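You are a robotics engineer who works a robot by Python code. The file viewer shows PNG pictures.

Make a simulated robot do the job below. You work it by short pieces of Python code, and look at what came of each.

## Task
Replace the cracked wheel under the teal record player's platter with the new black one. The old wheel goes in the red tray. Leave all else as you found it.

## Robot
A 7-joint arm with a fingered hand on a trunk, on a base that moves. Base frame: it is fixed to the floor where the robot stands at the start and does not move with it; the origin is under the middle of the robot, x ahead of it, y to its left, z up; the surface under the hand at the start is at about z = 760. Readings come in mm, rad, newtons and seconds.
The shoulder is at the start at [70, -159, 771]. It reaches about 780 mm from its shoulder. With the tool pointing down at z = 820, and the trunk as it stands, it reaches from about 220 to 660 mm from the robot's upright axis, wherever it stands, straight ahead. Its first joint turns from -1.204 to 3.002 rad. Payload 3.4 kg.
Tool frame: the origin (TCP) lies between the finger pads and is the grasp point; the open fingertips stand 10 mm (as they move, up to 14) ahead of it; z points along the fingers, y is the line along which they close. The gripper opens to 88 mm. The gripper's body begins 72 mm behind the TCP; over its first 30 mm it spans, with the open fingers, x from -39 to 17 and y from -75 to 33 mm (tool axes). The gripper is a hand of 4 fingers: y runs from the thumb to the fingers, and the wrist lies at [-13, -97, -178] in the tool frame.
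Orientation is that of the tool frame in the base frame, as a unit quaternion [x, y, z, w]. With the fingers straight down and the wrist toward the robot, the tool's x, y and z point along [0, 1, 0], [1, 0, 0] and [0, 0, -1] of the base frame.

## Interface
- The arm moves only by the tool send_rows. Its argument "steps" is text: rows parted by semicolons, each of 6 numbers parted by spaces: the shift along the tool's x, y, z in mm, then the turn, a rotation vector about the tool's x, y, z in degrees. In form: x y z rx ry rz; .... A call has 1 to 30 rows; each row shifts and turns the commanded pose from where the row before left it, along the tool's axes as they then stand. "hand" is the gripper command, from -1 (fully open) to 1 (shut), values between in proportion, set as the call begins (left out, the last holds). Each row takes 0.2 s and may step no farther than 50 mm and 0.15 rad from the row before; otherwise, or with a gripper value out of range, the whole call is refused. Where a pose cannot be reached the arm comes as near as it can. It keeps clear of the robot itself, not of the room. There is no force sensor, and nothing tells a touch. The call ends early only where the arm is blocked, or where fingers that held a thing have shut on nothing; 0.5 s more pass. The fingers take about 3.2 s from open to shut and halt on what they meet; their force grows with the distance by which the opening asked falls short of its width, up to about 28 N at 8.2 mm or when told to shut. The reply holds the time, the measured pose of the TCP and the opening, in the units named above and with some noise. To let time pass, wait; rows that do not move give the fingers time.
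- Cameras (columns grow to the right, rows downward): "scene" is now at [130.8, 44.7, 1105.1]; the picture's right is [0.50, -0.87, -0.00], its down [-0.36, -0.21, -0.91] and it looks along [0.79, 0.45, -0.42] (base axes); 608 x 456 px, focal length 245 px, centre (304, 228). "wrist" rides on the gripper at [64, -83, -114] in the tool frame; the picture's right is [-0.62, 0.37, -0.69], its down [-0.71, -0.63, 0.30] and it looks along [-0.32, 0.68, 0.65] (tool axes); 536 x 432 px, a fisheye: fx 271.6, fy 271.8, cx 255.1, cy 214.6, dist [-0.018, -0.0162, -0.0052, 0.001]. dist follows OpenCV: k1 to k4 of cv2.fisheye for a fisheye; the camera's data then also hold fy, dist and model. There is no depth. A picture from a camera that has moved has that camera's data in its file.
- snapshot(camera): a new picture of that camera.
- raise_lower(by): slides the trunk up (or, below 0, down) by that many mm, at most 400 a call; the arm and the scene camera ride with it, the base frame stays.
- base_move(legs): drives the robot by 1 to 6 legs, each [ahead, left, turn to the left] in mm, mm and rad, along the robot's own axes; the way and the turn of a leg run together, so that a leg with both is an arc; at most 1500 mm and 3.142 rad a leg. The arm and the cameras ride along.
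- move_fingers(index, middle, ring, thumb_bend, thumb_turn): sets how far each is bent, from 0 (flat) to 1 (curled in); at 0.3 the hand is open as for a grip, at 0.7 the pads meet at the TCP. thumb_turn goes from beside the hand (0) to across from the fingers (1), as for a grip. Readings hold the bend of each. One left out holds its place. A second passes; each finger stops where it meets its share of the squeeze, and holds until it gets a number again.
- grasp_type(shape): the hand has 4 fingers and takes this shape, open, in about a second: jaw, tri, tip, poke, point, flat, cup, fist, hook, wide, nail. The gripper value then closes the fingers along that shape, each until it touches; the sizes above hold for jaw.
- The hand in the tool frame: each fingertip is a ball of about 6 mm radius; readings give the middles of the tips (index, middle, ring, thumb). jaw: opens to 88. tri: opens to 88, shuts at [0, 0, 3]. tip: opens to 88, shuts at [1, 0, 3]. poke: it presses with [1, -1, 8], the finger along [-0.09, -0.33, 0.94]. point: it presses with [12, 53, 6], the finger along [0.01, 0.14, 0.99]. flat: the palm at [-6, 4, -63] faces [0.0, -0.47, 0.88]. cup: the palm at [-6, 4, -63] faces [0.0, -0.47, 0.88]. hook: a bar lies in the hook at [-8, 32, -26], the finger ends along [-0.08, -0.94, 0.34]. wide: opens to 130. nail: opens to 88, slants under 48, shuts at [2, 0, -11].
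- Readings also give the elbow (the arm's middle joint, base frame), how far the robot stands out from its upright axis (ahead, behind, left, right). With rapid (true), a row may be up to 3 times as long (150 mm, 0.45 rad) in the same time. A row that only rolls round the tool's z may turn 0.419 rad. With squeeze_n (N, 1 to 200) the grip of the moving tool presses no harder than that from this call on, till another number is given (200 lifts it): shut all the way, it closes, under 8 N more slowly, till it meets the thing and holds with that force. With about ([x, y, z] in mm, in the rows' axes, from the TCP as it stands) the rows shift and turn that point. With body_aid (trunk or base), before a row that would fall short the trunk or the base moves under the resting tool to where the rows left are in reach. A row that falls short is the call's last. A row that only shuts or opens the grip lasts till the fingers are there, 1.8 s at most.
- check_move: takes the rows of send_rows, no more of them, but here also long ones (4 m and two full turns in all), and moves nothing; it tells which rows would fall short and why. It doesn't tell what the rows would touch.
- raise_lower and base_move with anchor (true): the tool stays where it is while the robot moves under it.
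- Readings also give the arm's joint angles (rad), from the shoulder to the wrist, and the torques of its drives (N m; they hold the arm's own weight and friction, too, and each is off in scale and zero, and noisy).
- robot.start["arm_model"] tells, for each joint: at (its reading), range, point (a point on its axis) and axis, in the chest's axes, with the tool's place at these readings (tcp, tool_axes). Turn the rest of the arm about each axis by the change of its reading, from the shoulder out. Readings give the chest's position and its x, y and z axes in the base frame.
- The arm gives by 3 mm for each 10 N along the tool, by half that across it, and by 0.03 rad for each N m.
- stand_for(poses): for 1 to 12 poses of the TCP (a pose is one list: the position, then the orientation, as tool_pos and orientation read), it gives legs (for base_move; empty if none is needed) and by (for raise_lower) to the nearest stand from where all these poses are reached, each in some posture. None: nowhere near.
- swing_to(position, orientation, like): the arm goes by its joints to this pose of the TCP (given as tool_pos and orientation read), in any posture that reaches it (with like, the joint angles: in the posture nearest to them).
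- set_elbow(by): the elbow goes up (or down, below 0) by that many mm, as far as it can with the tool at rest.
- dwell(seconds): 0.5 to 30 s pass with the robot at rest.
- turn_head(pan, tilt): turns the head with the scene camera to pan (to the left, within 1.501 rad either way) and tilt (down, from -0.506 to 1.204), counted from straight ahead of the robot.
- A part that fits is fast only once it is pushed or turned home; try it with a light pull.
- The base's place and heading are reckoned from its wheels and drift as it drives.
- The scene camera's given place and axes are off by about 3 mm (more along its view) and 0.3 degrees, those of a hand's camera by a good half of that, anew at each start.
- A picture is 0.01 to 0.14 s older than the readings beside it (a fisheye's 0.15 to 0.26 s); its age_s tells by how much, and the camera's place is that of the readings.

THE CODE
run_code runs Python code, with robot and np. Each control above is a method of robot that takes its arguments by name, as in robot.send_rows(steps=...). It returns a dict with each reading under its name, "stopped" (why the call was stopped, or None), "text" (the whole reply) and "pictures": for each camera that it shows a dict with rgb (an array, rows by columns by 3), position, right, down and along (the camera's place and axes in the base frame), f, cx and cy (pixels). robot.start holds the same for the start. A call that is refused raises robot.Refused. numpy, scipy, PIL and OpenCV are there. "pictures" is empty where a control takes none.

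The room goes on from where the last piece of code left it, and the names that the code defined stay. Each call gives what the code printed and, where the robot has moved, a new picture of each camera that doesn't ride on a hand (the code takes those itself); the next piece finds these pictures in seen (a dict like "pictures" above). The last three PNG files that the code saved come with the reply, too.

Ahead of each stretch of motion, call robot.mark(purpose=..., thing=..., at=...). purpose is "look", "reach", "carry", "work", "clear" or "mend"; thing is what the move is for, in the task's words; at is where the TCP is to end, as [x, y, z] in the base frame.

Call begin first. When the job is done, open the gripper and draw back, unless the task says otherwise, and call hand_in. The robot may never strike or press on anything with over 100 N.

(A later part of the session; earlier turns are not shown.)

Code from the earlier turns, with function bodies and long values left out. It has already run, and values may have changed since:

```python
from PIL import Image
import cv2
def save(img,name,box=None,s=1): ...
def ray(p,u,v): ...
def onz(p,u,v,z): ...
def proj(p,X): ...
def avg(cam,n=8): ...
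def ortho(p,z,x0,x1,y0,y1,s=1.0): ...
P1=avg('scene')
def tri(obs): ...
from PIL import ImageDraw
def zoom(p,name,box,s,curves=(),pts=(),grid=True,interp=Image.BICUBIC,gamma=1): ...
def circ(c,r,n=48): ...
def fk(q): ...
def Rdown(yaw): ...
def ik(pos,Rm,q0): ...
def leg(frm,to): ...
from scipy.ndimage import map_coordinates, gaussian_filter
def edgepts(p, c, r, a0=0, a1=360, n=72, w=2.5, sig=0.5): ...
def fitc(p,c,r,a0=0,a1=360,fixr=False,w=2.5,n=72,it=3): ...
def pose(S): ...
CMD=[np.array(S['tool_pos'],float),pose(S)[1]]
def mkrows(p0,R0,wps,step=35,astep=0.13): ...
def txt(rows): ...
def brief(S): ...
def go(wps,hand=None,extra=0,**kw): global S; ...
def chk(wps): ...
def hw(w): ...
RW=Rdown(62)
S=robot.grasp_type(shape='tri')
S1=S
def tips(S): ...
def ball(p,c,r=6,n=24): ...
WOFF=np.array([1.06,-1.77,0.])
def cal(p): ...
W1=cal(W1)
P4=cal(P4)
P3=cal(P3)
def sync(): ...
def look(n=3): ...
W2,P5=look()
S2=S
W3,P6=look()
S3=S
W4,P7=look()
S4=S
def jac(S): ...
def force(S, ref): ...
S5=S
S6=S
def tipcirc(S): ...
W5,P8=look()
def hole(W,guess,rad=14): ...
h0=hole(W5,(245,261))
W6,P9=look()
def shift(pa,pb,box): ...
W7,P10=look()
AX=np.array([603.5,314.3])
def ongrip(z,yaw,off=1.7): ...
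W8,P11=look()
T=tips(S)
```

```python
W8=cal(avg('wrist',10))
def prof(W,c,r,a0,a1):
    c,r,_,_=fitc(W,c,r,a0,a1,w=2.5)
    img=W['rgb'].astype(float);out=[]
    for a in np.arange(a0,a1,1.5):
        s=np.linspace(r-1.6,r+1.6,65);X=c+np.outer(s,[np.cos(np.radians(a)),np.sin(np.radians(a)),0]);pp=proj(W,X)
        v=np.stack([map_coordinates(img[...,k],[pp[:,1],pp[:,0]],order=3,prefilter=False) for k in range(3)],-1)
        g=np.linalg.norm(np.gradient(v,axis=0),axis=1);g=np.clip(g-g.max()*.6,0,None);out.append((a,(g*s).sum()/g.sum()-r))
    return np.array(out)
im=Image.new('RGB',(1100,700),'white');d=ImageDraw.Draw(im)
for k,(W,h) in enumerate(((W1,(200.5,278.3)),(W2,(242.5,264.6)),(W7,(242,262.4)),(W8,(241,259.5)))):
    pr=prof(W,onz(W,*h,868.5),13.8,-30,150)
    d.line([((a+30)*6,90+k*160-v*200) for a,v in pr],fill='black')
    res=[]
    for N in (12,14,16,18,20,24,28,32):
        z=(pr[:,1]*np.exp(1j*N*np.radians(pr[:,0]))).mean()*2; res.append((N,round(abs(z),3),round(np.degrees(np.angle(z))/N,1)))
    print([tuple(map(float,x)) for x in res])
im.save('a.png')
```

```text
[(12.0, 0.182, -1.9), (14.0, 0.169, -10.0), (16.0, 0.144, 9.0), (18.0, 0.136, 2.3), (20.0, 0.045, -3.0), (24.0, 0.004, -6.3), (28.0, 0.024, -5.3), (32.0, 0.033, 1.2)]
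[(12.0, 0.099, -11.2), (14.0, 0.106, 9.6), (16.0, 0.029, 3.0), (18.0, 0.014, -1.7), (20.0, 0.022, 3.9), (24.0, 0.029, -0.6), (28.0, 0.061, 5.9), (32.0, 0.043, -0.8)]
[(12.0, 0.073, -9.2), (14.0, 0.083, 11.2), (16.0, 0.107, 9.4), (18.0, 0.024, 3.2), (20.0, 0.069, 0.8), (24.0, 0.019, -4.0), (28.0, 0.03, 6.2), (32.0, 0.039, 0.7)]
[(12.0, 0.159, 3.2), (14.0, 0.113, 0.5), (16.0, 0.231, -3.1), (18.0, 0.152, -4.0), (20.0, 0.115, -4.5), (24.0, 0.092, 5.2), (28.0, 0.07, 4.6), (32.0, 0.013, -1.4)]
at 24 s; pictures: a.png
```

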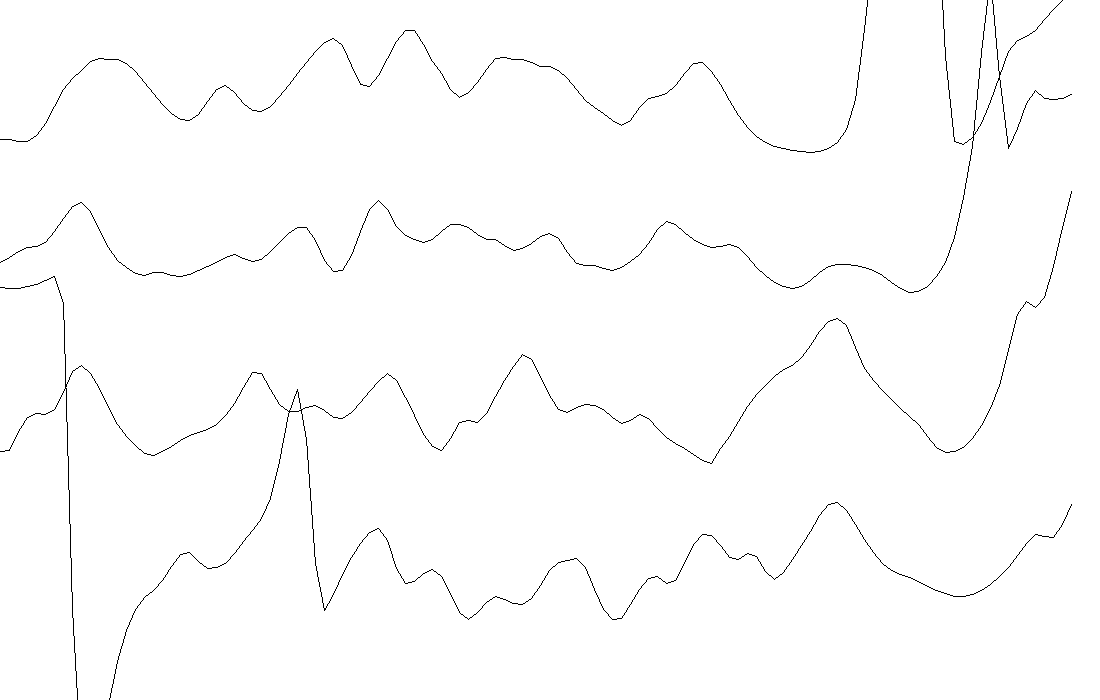

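```python
robot.mark(purpose='mend',thing='brass cap, gripped anew',at=[603,313,860])
go([ongrip(862,72),ongrip(860.5,62)],hand=hw(34),extra=2)
S7=S;print(force(S,S5))
go([(CMD[0],RW)],hand=1,extra=1)
print(force(S,S5),tipcirc(S));S8=S
W9,P12=look(); print(hole(W9,(244,262),8))
zoom(W9,'a.png',(130,180,320,350),6)
```

```text
t 25.9 stop None pos [603.9 312.7 859.8] cmd [602.702 312.799 860.5  ] roterr [-0.06  0.25 -0.02] w 35.0
  tips [[7.7, 23.2, 4.2], [-7.6, 22.4, 3.2], [-20.6, -6.4, -46.9], [1.8, -23.8, 1.8]] bend [0.54, 0.54, 0.95, 0.53, 1.0]
  q [2.859, 0.36, 0.677, 1.826, -0.297, -0.709, -0.278] tau [6.68, -0.84, 3.92, -4.97, -0.01, 0.47, 0.22] chest [177.6, 214.4, 830.4] elbow [377.5, 0.6, 1080.1]
[ 0.518  0.314 -0.589  0.03   0.011 -0.016]
t 28.0 stop None pos [604.  311.6 858.9] cmd [602.702 312.799 860.5  ] roterr [0.06 0.22 0.09] w 19.7
  tips [[6.7, 17.7, 3.2], [-9.3, 16.9, 3.1], [-20.9, -6.3, -52.4], [-1.6, -13.4, 2.0]] bend [0.59, 0.61, 1.0, 0.63, 1.0]
  q [2.857, 0.361, 0.677, 1.827, -0.297, -0.709, -0.279] tau [7.53, -0.03, 4.33, -5.92, 0.1, 0.87, 0.27] chest [177.6, 214.2, 830.4] elbow [377.5, 0.6, 1080.1]
[-0.088 -0.465 -2.929  0.01  -0.002  0.   ] (array([-0.584,  2.986,  2.767]), np.float64(16.417938637654373), array([605.903, 313.968, 856.128]))
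[244.713 259.727]
at 28 s; pictures: scene, a.png
```

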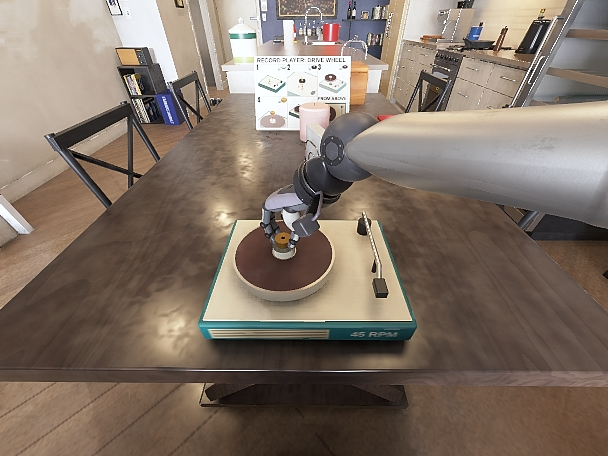

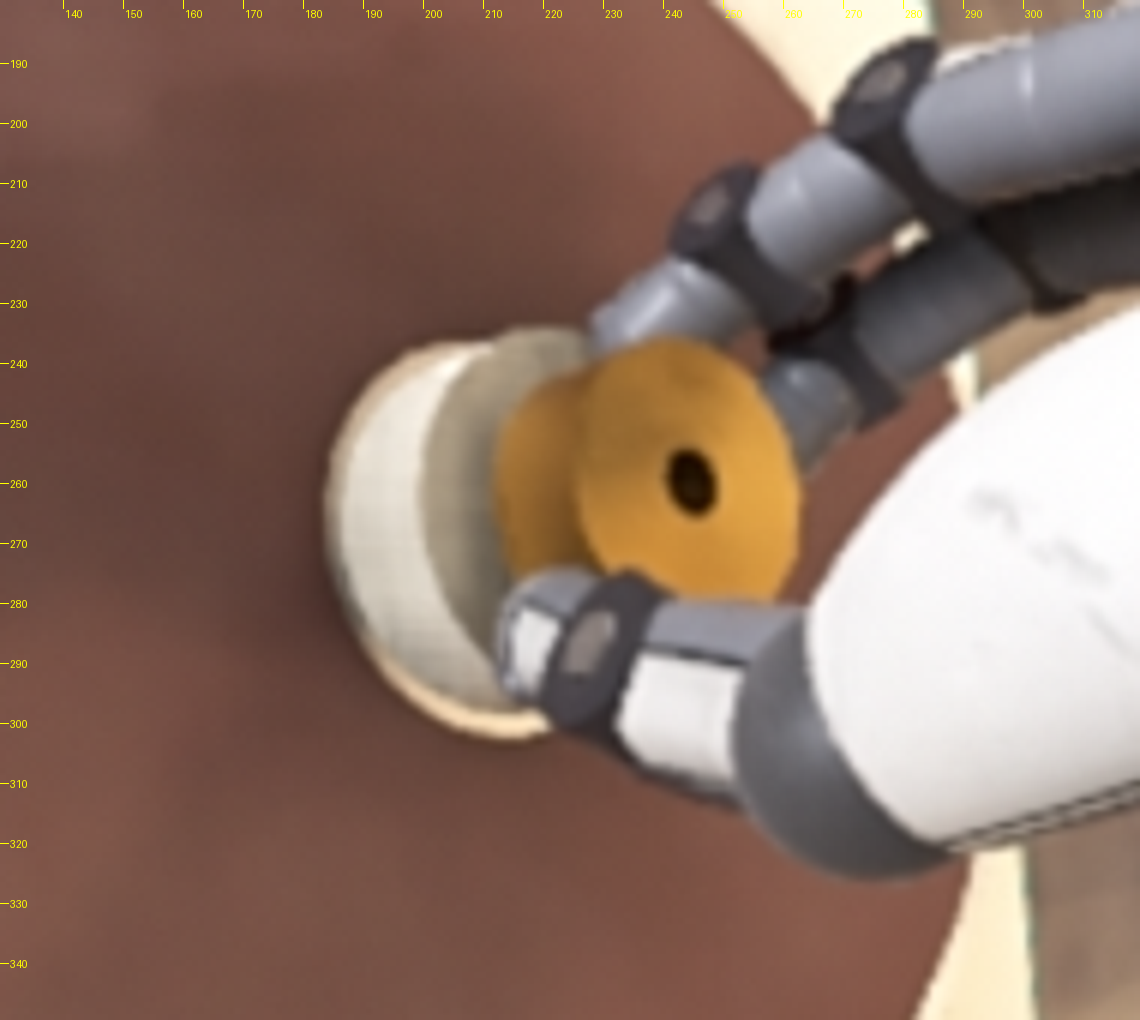

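```python
robot.mark(purpose='work',thing='brass cap, pulled off the spindle',at=[603,313,876])
go([(CMD[0]+[0,0,15],RW,5)])
W10,P13=look()
print('F',force(S,S5),tipcirc(S),hole(W10,(242,261),8))
zoom(W10,'a.png',(130,180,320,350),6)
zoom(P13,'b.png',(245,200,320,270),14)
```

```text
time_s: 29.6
tool_pos: [603.1, 312.6, 877.0]
orientation: [0.241, 0.97, -0.001, -0.001]
width: 3.2
shape: tri
bend: [0.65, 0.68, 0.96, 0.71, 1.0]
fingertips: [[7.3, 11.4, 3.3], [-7.0, 7.9, 2.7], [-20.3, -5.7, -46.1], [-0.1, -5.1, 1.7]]
joint angles: [2.871, 0.36, 0.689, 1.785, -0.286, -0.759, -0.279]
joint torques: [6.33, -0.19, 3.85, -4.92, 0.02, 0.41, 0.24]
elbow: [375.9, 3.4, 1082.7]
joints allow a turn about the tool's z of: [1.222, -1.92]
trunk travel left (down, up): [-453.0, 387.0]
robot x, y, heading: [173.5, 214.4, 0.157]
stands out: [484.0, 254.0, 257.0, 312.0]
chest position: [177.5, 214.4, 830.5]
chest axes: [[0.9879, 0.1552, -0.0003], [-0.1552, 0.9879, 0.0008], [0.0004, -0.0007, 1.0]]
head pan, tilt: [-0.002, 0.698]
stopped in row 3: the held thing left the tool; the commanded pose is now the measured one
t 29.6 stop stopped in row 3: the held thing left the tool; the commanded pose is now the measured one pos [603.1 312.6 877. ] cmd [603.1 312.6 877. ] roterr [0. 0. 0.] w 3.2
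  tips [[7.3, 11.4, 3.3], [-7.0, 7.9, 2.7], [-20.3, -5.7, -46.1], [-0.1, -5.1, 1.7]] bend [0.65, 0.68, 0.96, 0.71, 1.0]
  q [2.871, 0.36, 0.689, 1.785, -0.286, -0.759, -0.279] tau [6.33, -0.19, 3.85, -4.92, 0.02, 0.41, 0.24] chest [177.5, 214.4, 830.5] elbow [375.9, 3.4, 1082.7]
F [ 0.694  0.567 -0.501  0.01  -0.01  -0.008] (array([1.512, 4.087, 2.567]), np.float64(9.326884978639056), array([603.67 , 316.915, 874.426])) [253.043 248.929]
at 30 s; pictures: scene, a.png, b.png
```

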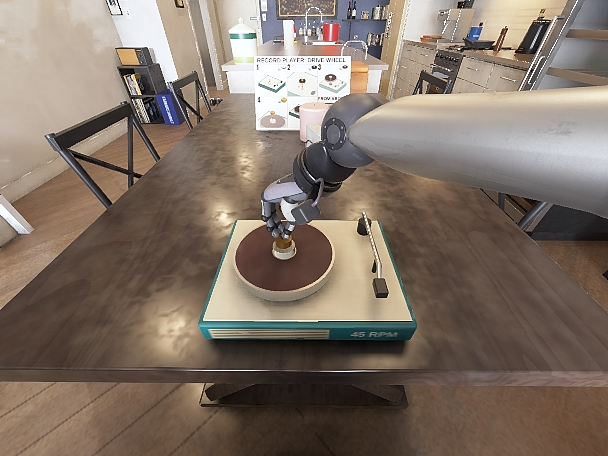

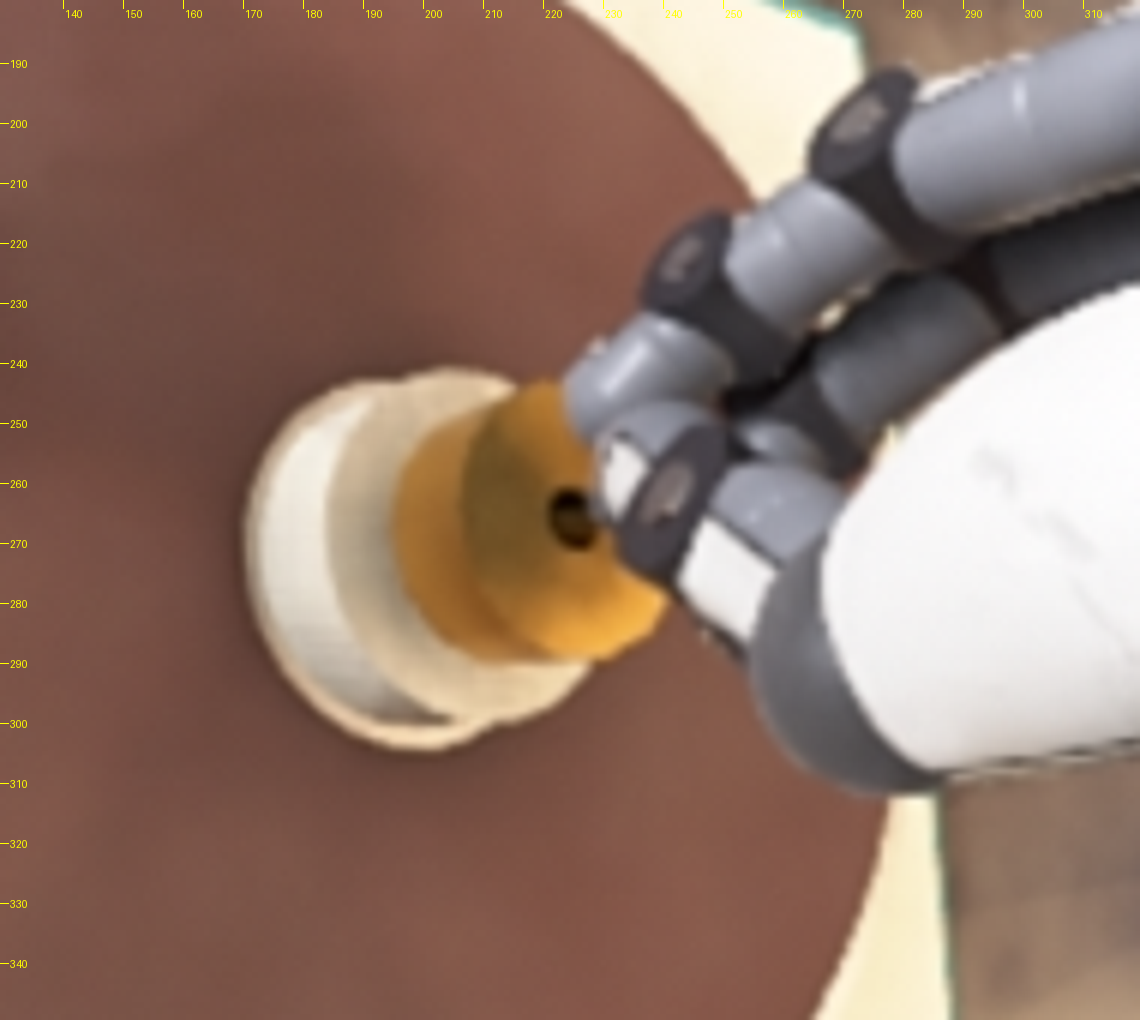

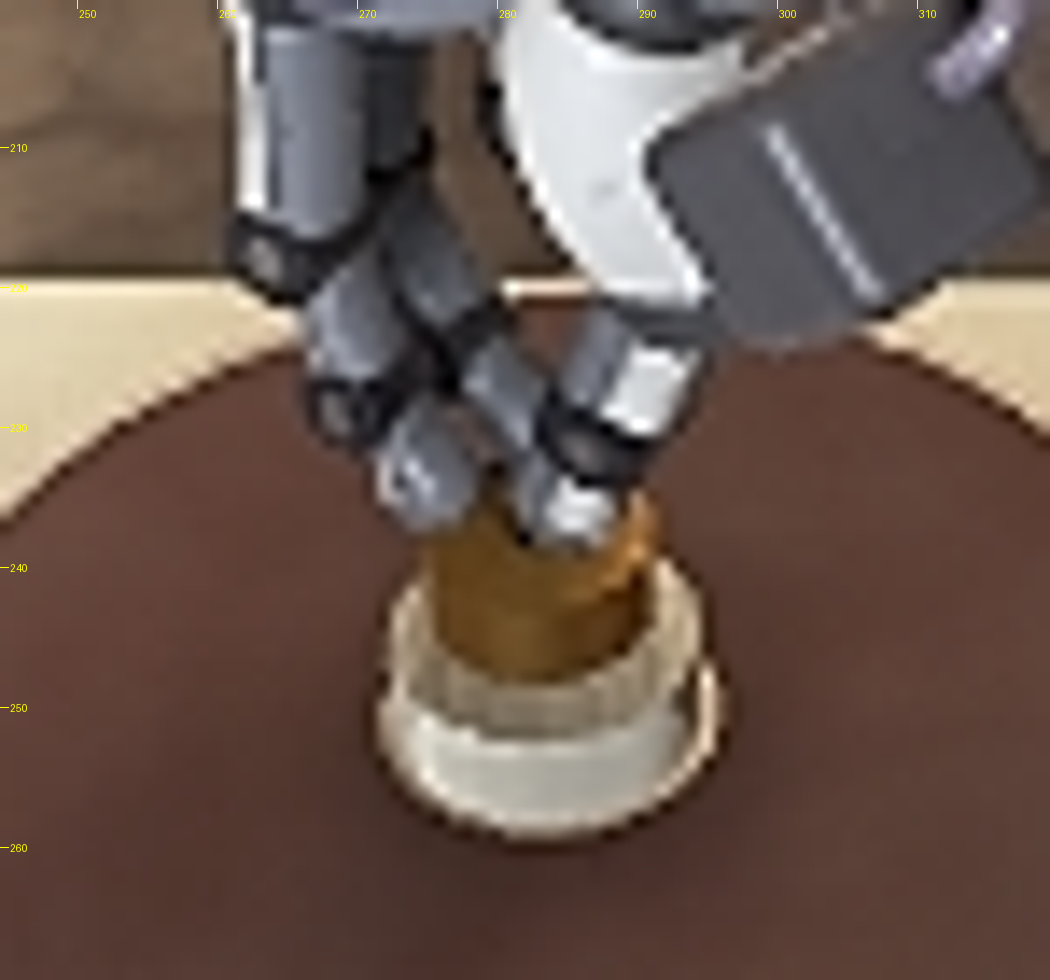

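```python
zoom(P1,'a.png',(0,120,64,172),17,gamma=2.0,interp=Image.LANCZOS,grid=False)
ims=[P3,P4,P5,P6,P7,P8,P9,P10,P11,P12,P13]
out=Image.new('RGB',(1200,1000))
for k,P in enumerate([P3,P6,P9,P10,P11,P13]):
    g=(255*(P['rgb']/255.)**2).astype(np.uint8)
    out.paste(Image.fromarray(g).crop((256,94,289,131)).resize((396,444),Image.LANCZOS),((k%3)*400,(k//3)*450))
out.save('b.png')
for W,h in ((W1,(200.5,278.3)),(W2,(242.5,264.6)),(W5,(245.3,261.8)),(W7,(242,262.4)),(W8,(241,259.5)),(W9,(244.7,259.7)),(W10,(225,266))):
    hh=hole(W,h,3) if W is not W10 else h
    c=fitc(W,(601,313,838),83,a0=90,a1=260,w=5)
    d=ray(W,*hh);t=((c[0]-W['position'])[:2]@d[:2])/(d[:2]@d[:2]);X=W['position']+t*d
    print(c[0],round(c[1],2),X-c[0],(X-c[0])[2]*83.5/c[1])
```

```text
[600.484 312.778 838.   ] 82.95 [-0.041  0.099 30.463] 30.666658138244404
[600.902 312.703 838.   ] 83.64 [-0.091  0.204 30.502] 30.450170904746688
[601.795 314.295 838.   ] 83.84 [-0.066  0.143 30.494] 30.36869736171705
[601.096 312.744 838.   ] 83.33 [-0.12   0.261 30.401] 30.46188158677698
[601.762 312.192 838.   ] 84.49 [-0.033  0.032 30.688] 30.328777636004137
[600.856 312.061 838.   ] 83.43 [-0.096  0.202 30.473] 30.500566391232347
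[600.249 311.397 838.   ] 82.88 [-0.071  0.153 30.418] 30.646570058979098
at 30 s; pictures: a.png, b.png
```

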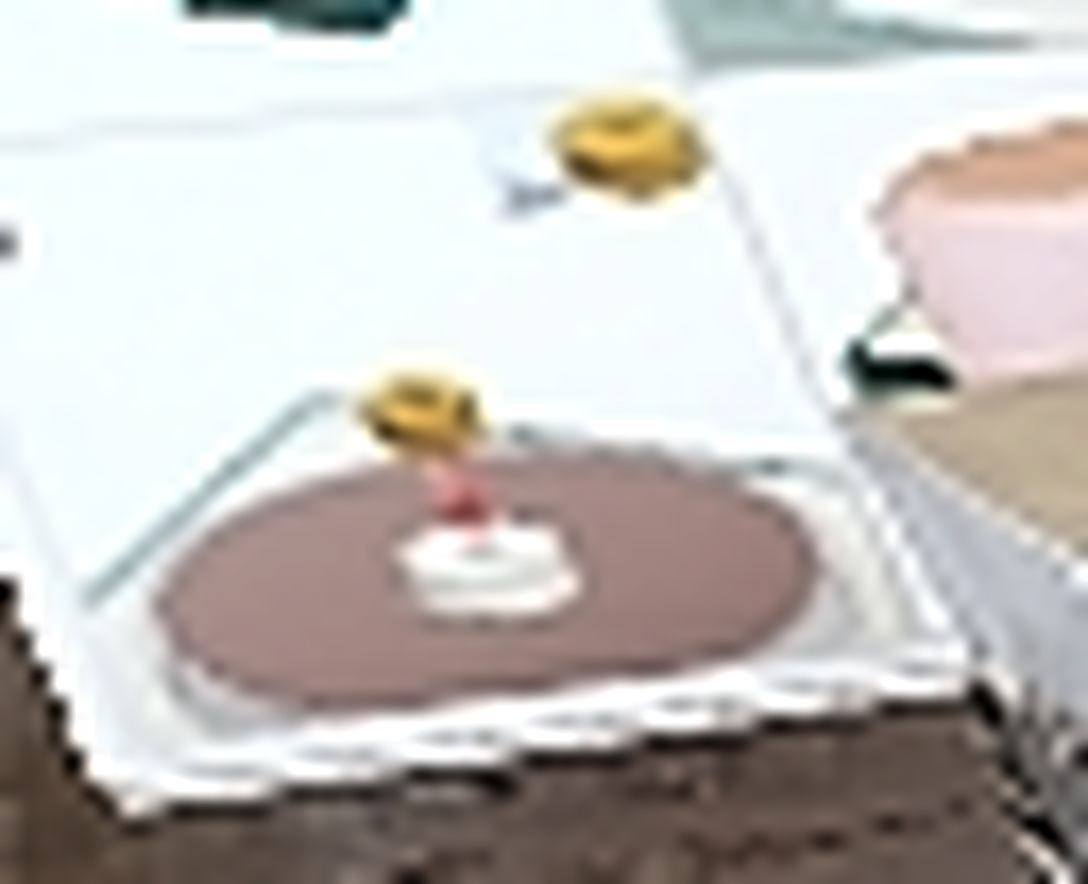

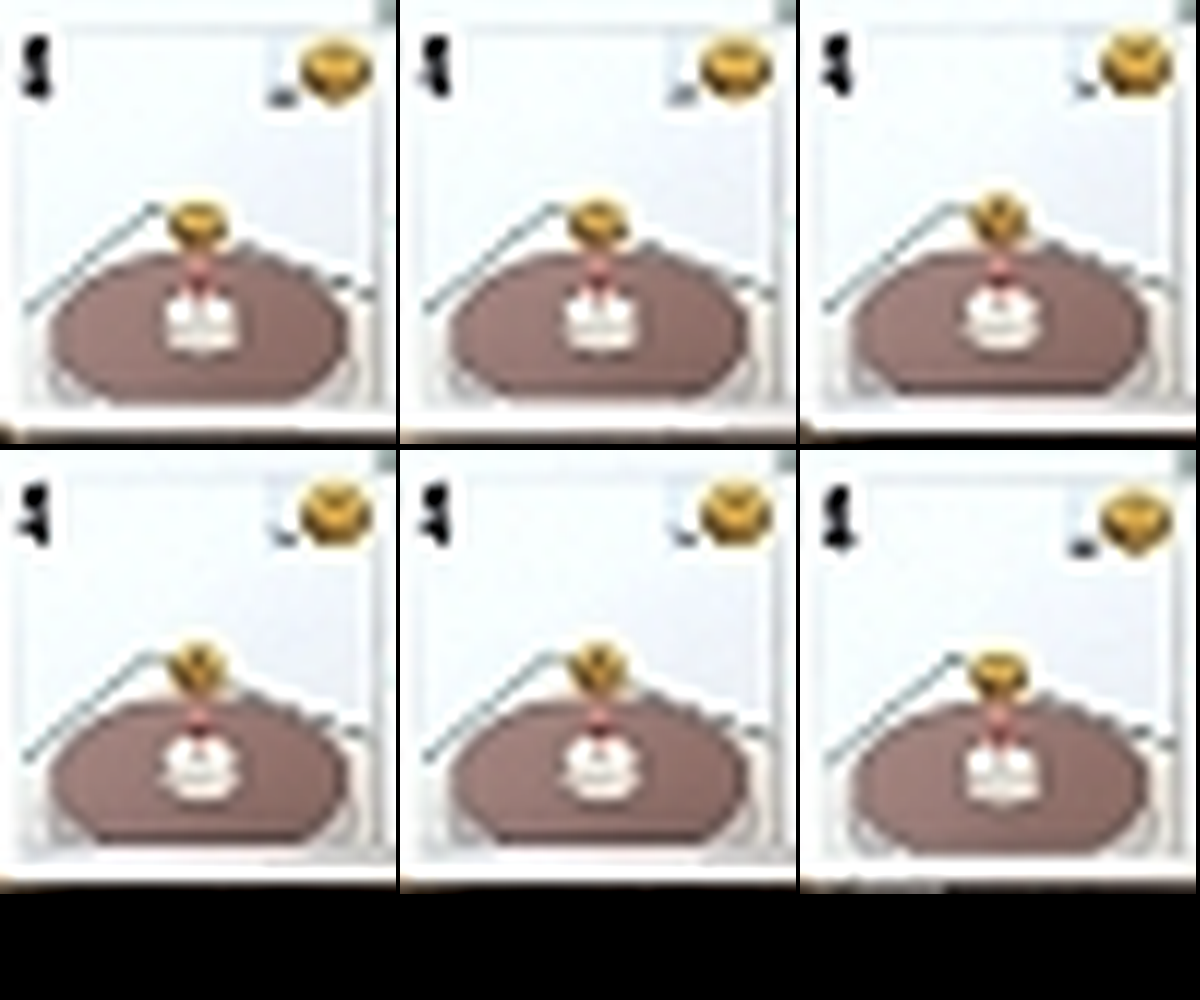

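```python
robot.mark(purpose='mend',thing='brass cap, gripped under its lip',at=[604,313,856])
S=robot.grasp_type(shape='nail'); brief(S)
go([(CMD[0]+[0,0,-6],RW)],hand=hw(36),extra=6)
W11,P14=look()
T=tips(S)
zoom(W11,'a.png',(130,180,320,350),6,[ball(W11,T[i]) for i in (0,1,3)])
zoom(P14,'b.png',(245,200,320,270),14,[ball(P14,T[i]) for i in (0,1,3)])
```

```text
t 30.5 stop None pos [603.3 312.7 877. ] cmd [603.1 312.6 877. ] roterr [0. 0. 0.] w 78.8
  tips [[1.5, 47.3, 3.5], [-6.4, -4.4, -36.7], [-20.3, -5.7, -46.1], [-0.7, -48.1, 1.6]] bend [0.32, 0.91, 0.95, 0.33, 0.98]
  q [2.869, 0.36, 0.691, 1.784, -0.286, -0.761, -0.279] tau [6.26, -0.9, 4.01, -5.42, 0.04, 0.39, 0.23] chest [177.6, 214.4, 830.4] elbow [377.7, 5.2, 1085.0]
t 32.4 stop None pos [602.6 311.5 871.1] cmd [603.1 312.6 871. ] roterr [-0.08  0.14  0.09] w 36.3
  tips [[0.5, 24.1, -9.8], [-7.1, -2.6, -39.7], [-20.3, -5.7, -46.1], [1.2, -23.8, -12.2]] bend [0.63, 0.93, 0.95, 0.42, 1.0]
  q [2.868, 0.361, 0.684, 1.803, -0.29, -0.742, -0.279] tau [6.75, -0.6, 3.96, -5.12, 0.02, 0.48, 0.23] chest [177.6, 214.4, 830.4] elbow [372.5, 2.6, 1086.3]
at 32 s; pictures: scene, a.png, b.png
```

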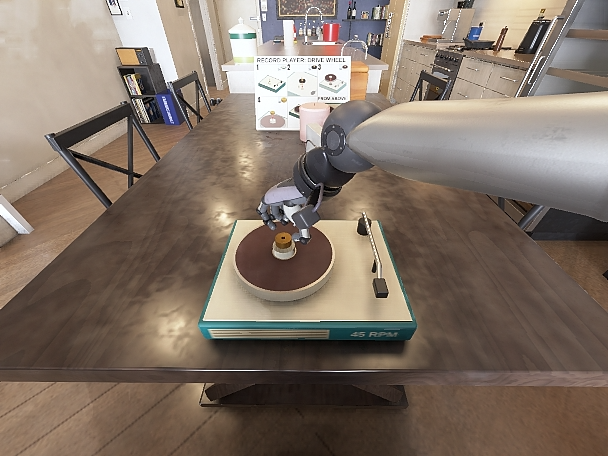

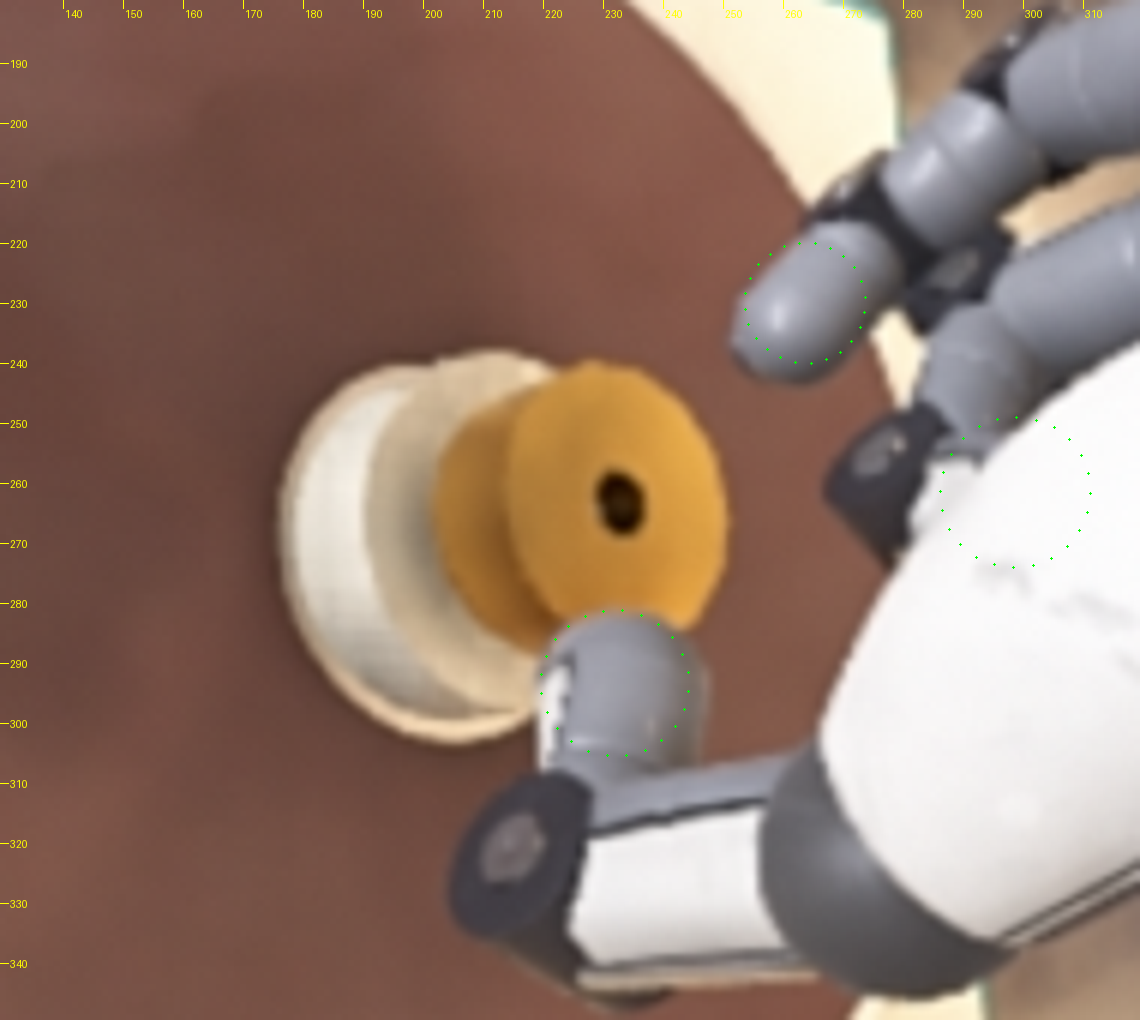

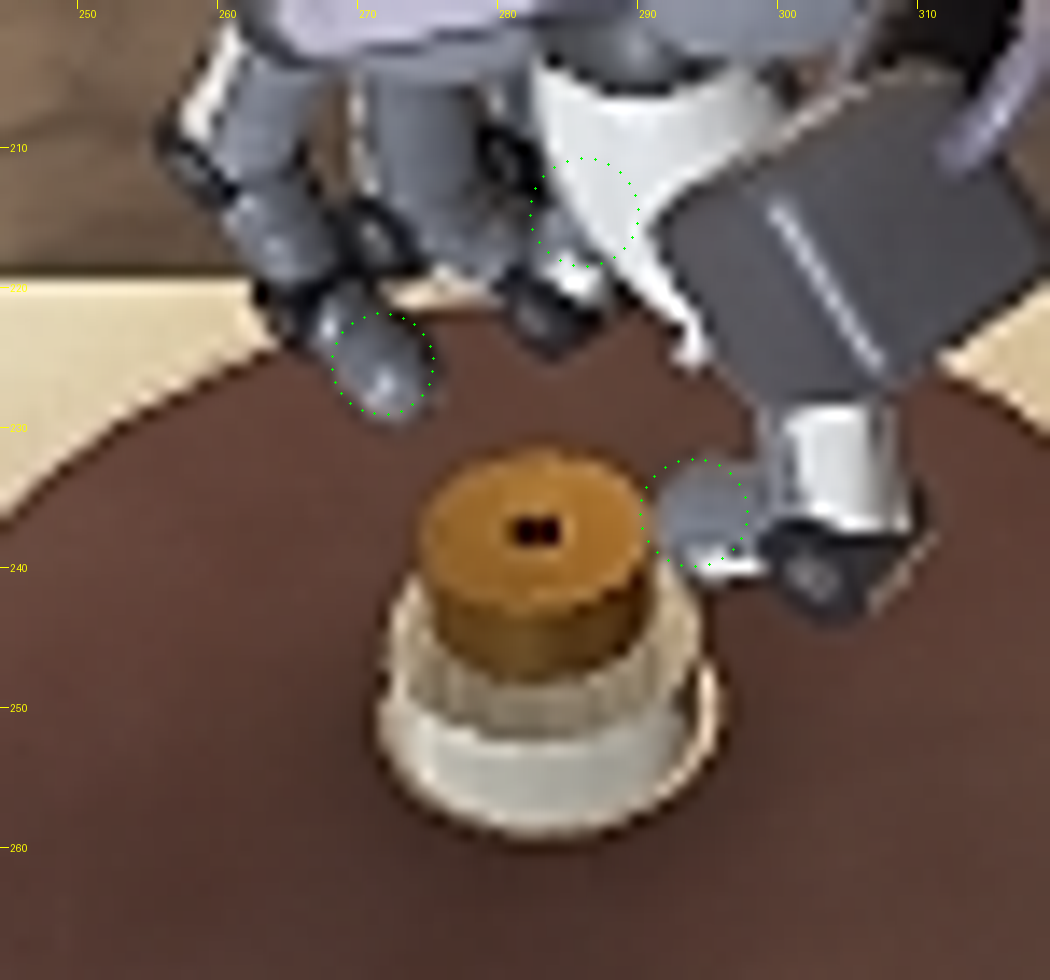

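```python
ex=[]
for W,s in ((W1,S1),(W2,S2),(W3,S3),(W4,S4),(W5,S6),(W9,S8),(W11,S)):
    p,Rm=pose(s);w=W['raw'];ex.append([Rm.T@(w['position']-p),Rm.T@w['right'],Rm.T@w['down'],Rm.T@w['along']]);print(ex[-1][0],ex[-1][3])
EX=np.mean(ex,0);print(EX)
U_,_,V_=np.linalg.svd(EX[1:]);EXR=U_@V_
EXP=EX[0]+WOFF@EXR
tc=dict(W1['raw'],position=EXP,right=EXR[0],down=EXR[1],along=EXR[2])
errs=[]
for W,s in ((W3,S3),(W5,S6),(W9,S8)):
    h=hole(W,(243,261),6);X=np.r_[tipcirc(s)[0][:2],s['tool_pos'][2]-865.3]
    Y=onz(tc,*h,X[2]-3.2);errs.append(X-Y);print(h,X,X-Y)
print(np.mean(errs,0))
```

```text
[  62.198  -82.494 -113.822] [-0.325  0.682  0.655]
[  63.19   -83.952 -115.796] [-0.325  0.682  0.656]
[  64.155  -82.994 -115.095] [-0.326  0.681  0.655]
[  63.116  -85.161 -114.499] [-0.324  0.683  0.654]
[  62.654  -83.546 -115.668] [-0.323  0.687  0.651]
[  64.178  -84.897 -115.37 ] [-0.325  0.683  0.654]
[  62.305  -84.219 -113.705] [-0.325  0.683  0.654]
[[  63.114  -83.895 -114.851]
 [  -0.621    0.368   -0.692]
 [  -0.714   -0.631    0.305]
 [  -0.325    0.683    0.654]]
[241.854 261.908] [-0.481  2.938 -2.5  ] [-1.756  2.898  3.2  ]
[245.274 261.831] [-0.676  2.316 -6.2  ] [-2.192  3.35   3.2  ]
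[244.713 259.727] [-0.584  2.986 -6.4  ] [-3.145  3.439  3.2  ]
[-2.364  3.229  3.2  ]
at 32 s; pictures: none, as the robot has not moved
```

```python
EXP=EXP+np.mean(errs,0)
def wcam(W,s):
    p,Rm=pose(s);q=dict(W);q.update(position=p+Rm@EXP,right=Rm@EXR[0],down=Rm@EXR[1],along=Rm@EXR[2]);q['S']=s;return q
SOFF=np.array([2.4,-0.6,2.5])
def look(n=3): return wcam(avg('wrist',n),S),cal(avg('scene',n))
W11=wcam(W11,S)
X=onz(W11,*hole(W11,(232.5,263.5),4),865.3);print(X,fitc(W11,(603,314,834.6),84,a0=90,a1=260,w=5))
sync()
tgt=np.r_[X[:2],847]-1.2*RW[:,0]-0.3*RW[:,1]
go([(tgt+[0,0,12],RW,12),(tgt,RW,6)])
S9=S;print(force(S,S5))
W12,P15=look();T=tips(S)
X=onz(W12,*hole(W12,proj(W12,X),6),865.3);print(X,pose(S)[1].T@(X-pose(S)[0]))
zoom(W12,'a.png',(150,180,340,350),6,[ball(W12,T[i]) for i in (0,3)])
zoom(P15,'b.png',(245,200,320,270),14,[ball(P15,T[i]) for i in (0,3)])
```

```text
[605.423 314.569 865.3  ] (array([605.404, 314.537, 834.6  ]), np.float64(83.99073686776778), np.float64(0.0035287511254722403), 72)
t 33.7 stop None pos [607.3 313.8 846.2] cmd [606.342 313.741 847.   ] roterr [-0.06  0.25  0.09] w 36.1
  tips [[0.5, 24.1, -9.8], [-6.8, -1.9, -38.7], [-20.3, -5.7, -46.1], [1.0, -24.8, -12.4]] bend [0.62, 0.93, 0.95, 0.42, 1.0]
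  q [2.834, 0.351, 0.668, 1.841, -0.304, -0.668, -0.284] tau [6.54, -0.76, 3.82, -4.85, 0.0, 0.55, 0.24] chest [177.6, 214.4, 830.4] elbow [384.9, 3.6, 1078.6]
[ 0.122 -0.258  0.017  0.018  0.005 -0.002]
[604.002 313.06  865.3  ] [  2.633  -2.253 -19.085]
at 34 s; pictures: scene, a.png, b.png
```

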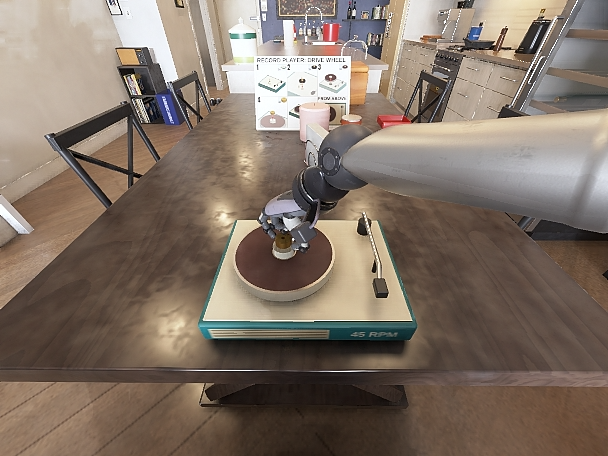

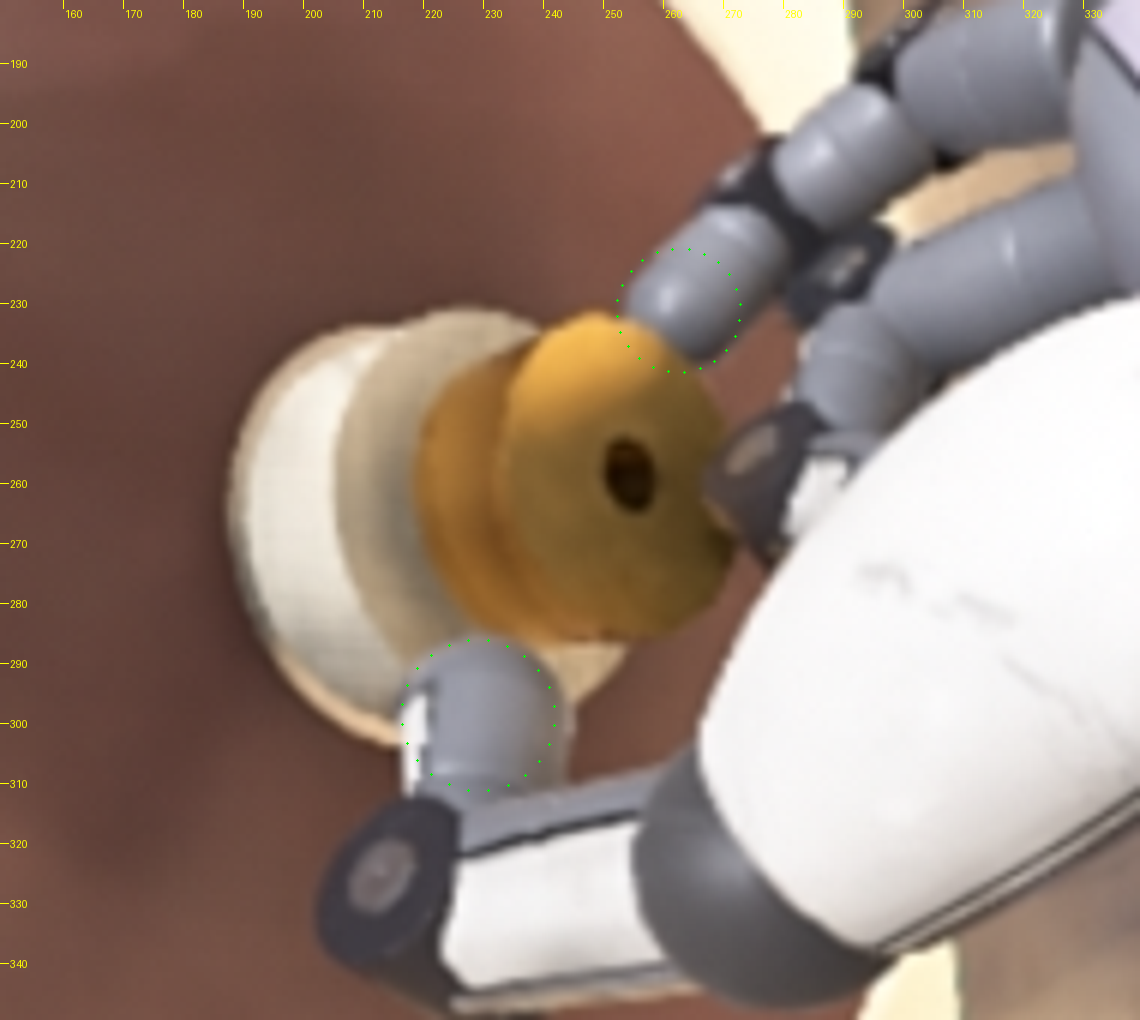

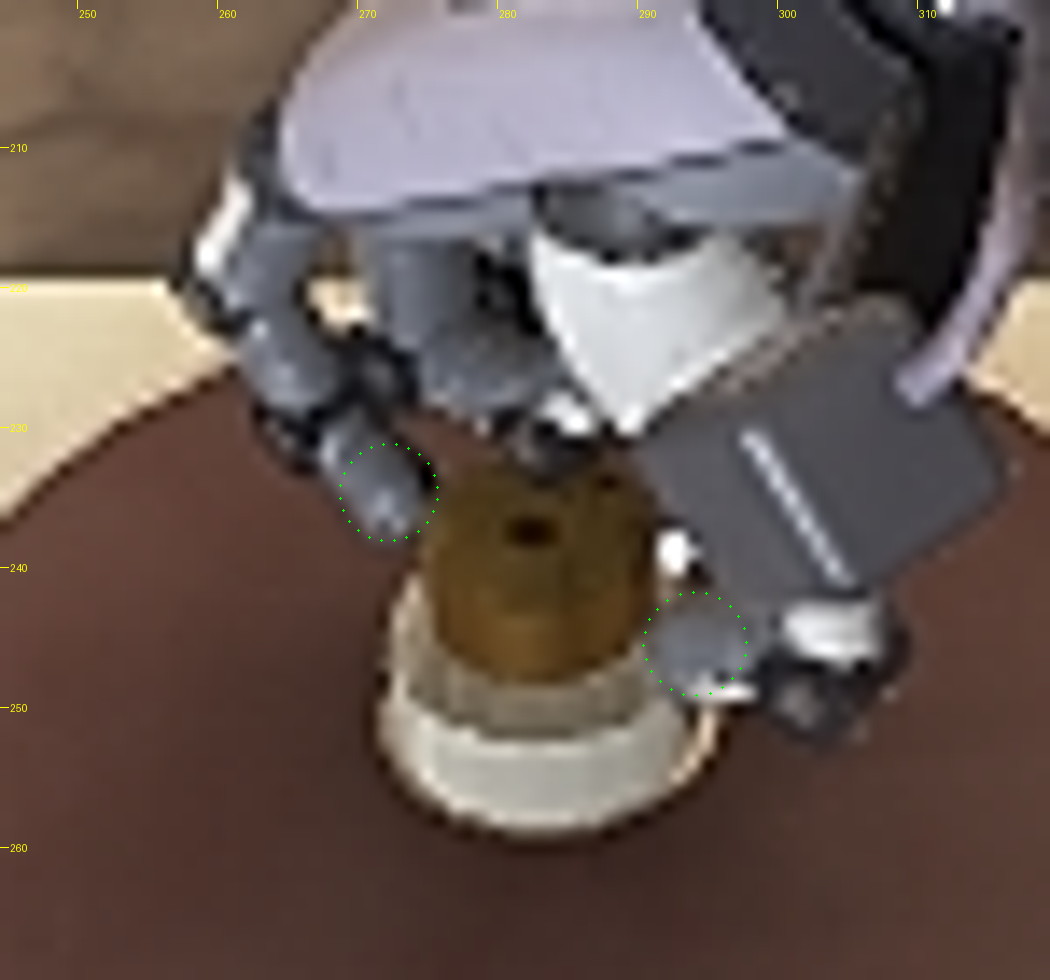

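```python
go([(CMD[0]+1.6*RW[:,0]-1.6*RW[:,1],RW)],hand=1,extra=3)
print(force(S,S9));S10=S
W13,P16=look();T=tips(S)
h=hole(W13,proj(W13,X),4);X=onz(W13,*h,865.3);print(h,X,pose(S)[1].T@(X-pose(S)[0]))
zoom(W13,'a.png',(150,180,340,350),6,[ball(W13,T[i]) for i in (0,3)])
zoom(P16,'b.png',(245,200,320,270),14,[ball(P16,T[i]) for i in (0,3)])
```

```text
t 35.0 stop None pos [604.4 313.9 847.6] cmd [604.178 313.079 847.   ] roterr [-0.06  0.25  0.09] w 21.0
  tips [[2.8, 15.4, -11.9], [-7.3, -2.6, -44.1], [-21.3, -5.9, -50.4], [0.5, -16.6, -12.0]] bend [0.72, 0.96, 0.98, 0.5, 1.0]
  q [2.841, 0.351, 0.668, 1.85, -0.302, -0.667, -0.281] tau [7.67, 0.32, 3.91, -5.11, 0.07, 0.33, 0.26] chest [177.8, 214.5, 830.4] elbow [379.7, 5.4, 1085.1]
[ 1.581  2.133 -2.664 -0.021 -0.006  0.009]
[260.796 261.476] [606.726 313.521 865.3  ] [ -2.172   0.702 -17.71 ]
at 35 s; pictures: scene, a.png, b.png
```

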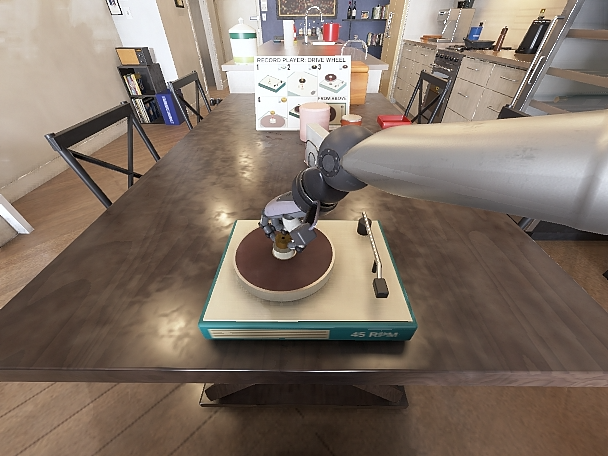

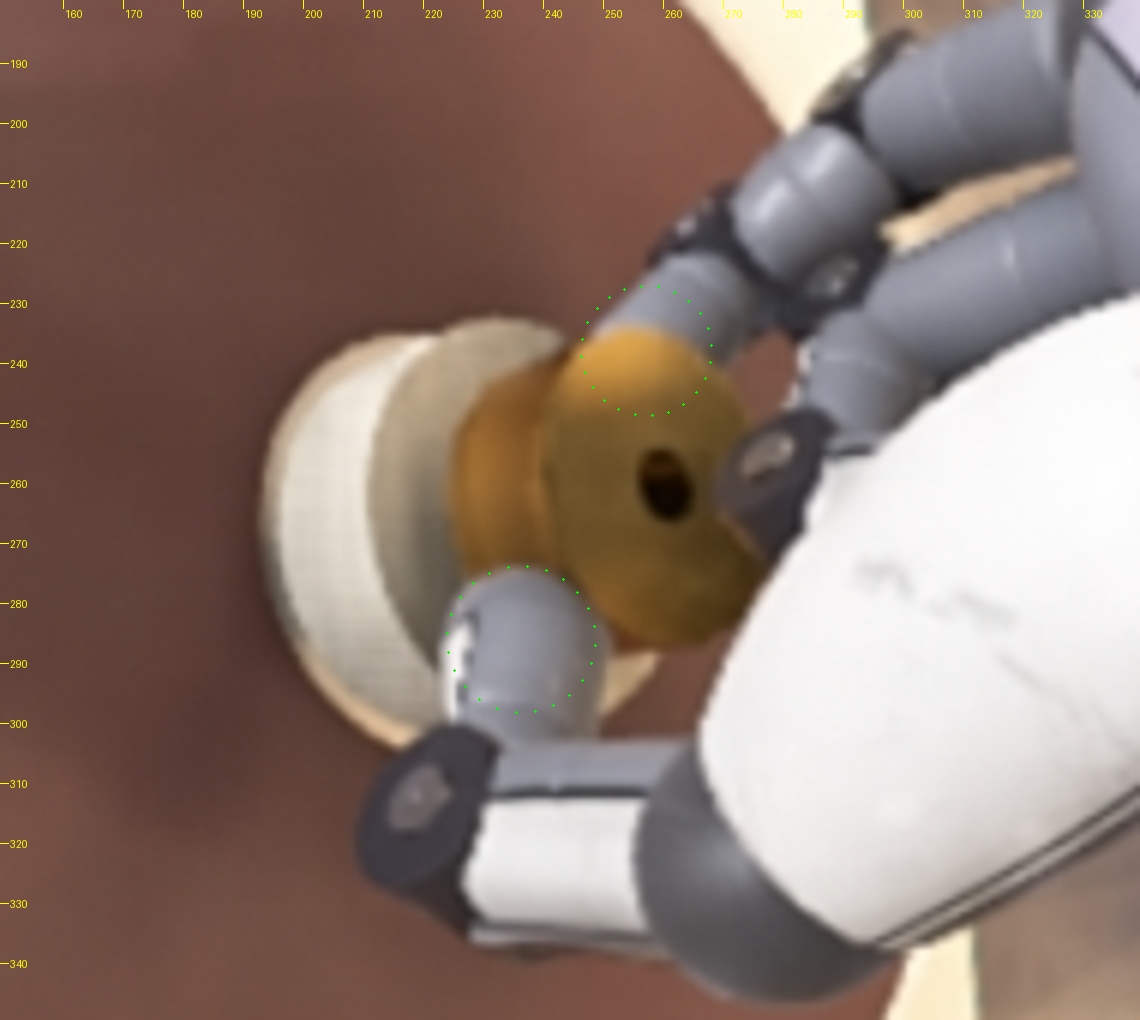

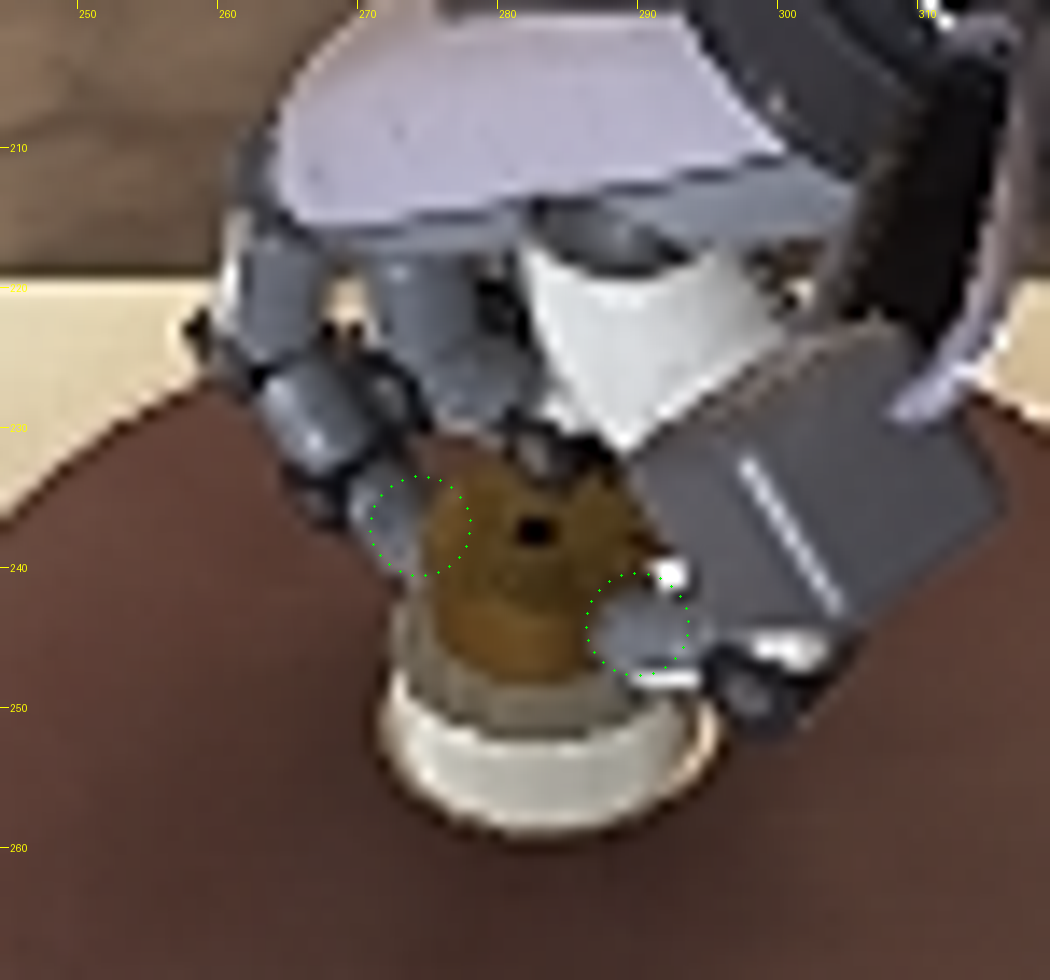

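```python
robot.mark(purpose='work',thing='brass cap, pulled off the spindle',at=[604,313,865])
def caprel(W,h):
    c=fitc(W,(604.5,314,834.6),84,a0=90,a1=260,w=5)
    d=ray(W,*h);t=((c[0]-W['position'])[:2]@d[:2])/(d[:2]@d[:2]);X=W['position']+t*d
    return round((X-c[0])[2]*84.3/c[1],1)
for dz in (6,3,3):
    go([(CMD[0]+[0,0,dz],RW,3)])
    W14,P17=look(2)
    h=hole(W14,h,4);F=force(S,S9);cr=caprel(W14,h)
    print('F',F,h,cr)
    if S['stopped'] or cr>32 or h[0]<255.5: break
zoom(W14,'a.png',(150,180,340,350),6)
zoom(P17,'b.png',(245,200,320,270),14)
```

```text
t 36.1 stop None pos [604.7 315.  847.3] cmd [604.178 313.079 853.   ] roterr [-0.28  0.31  0.23] w 18.2
  tips [[2.1, 15.3, -10.0], [-6.2, -2.3, -50.6], [-21.3, -3.9, -54.6], [0.7, -16.3, -10.5]] bend [0.71, 1.0, 1.0, 0.5, 1.0]
  q [2.843, 0.353, 0.672, 1.845, -0.3, -0.675, -0.283] tau [10.88, 2.51, 5.02, -8.56, 0.07, 1.16, 0.31] chest [176.9, 214.0, 830.1] elbow [381.5, 4.2, 1079.8]
F [  0.271   3.432 -11.951  -0.02   -0.015   0.033] [257.826 260.069] 30.8
t 36.6 stop None pos [604.  314.7 848.4] cmd [604.178 313.079 856.   ] roterr [-0.33  0.56  0.34] w 17.3
  tips [[2.1, 15.3, -10.0], [-6.2, -2.3, -50.6], [-21.3, -3.9, -54.6], [0.7, -16.3, -10.5]] bend [0.71, 1.0, 1.0, 0.5, 1.0]
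  q [2.841, 0.351, 0.672, 1.841, -0.298, -0.684, -0.283] tau [12.61, 2.75, 5.4, -11.16, 0.02, 1.81, 0.35] chest [177.1, 214.2, 830.1] elbow [383.3, 5.1, 1079.9]
F [ -1.706   3.7   -17.475  -0.008  -0.05    0.063] [258.222 261.346] 30.7
t 37.2 stop None pos [604.1 314.7 848.8] cmd [604.178 313.079 859.   ] roterr [-0.53  0.72  0.34] w 16.3
  tips [[1.9, 15.3, -8.9], [-6.2, -2.3, -50.6], [-21.3, -3.9, -54.6], [1.2, -16.5, -9.6]] bend [0.71, 1.0, 1.0, 0.5, 1.0]
  q [2.841, 0.351, 0.674, 1.838, -0.297, -0.691, -0.284] tau [14.88, 3.94, 6.28, -13.07, 0.08, 2.26, 0.36] chest [178.0, 216.1, 830.1] elbow [383.3, 5.1, 1079.9]
F [ -1.938   4.329 -23.298  -0.001  -0.033   0.056] [257.548 261.726] 31.0
at 37 s; pictures: scene, a.png, b.png
```

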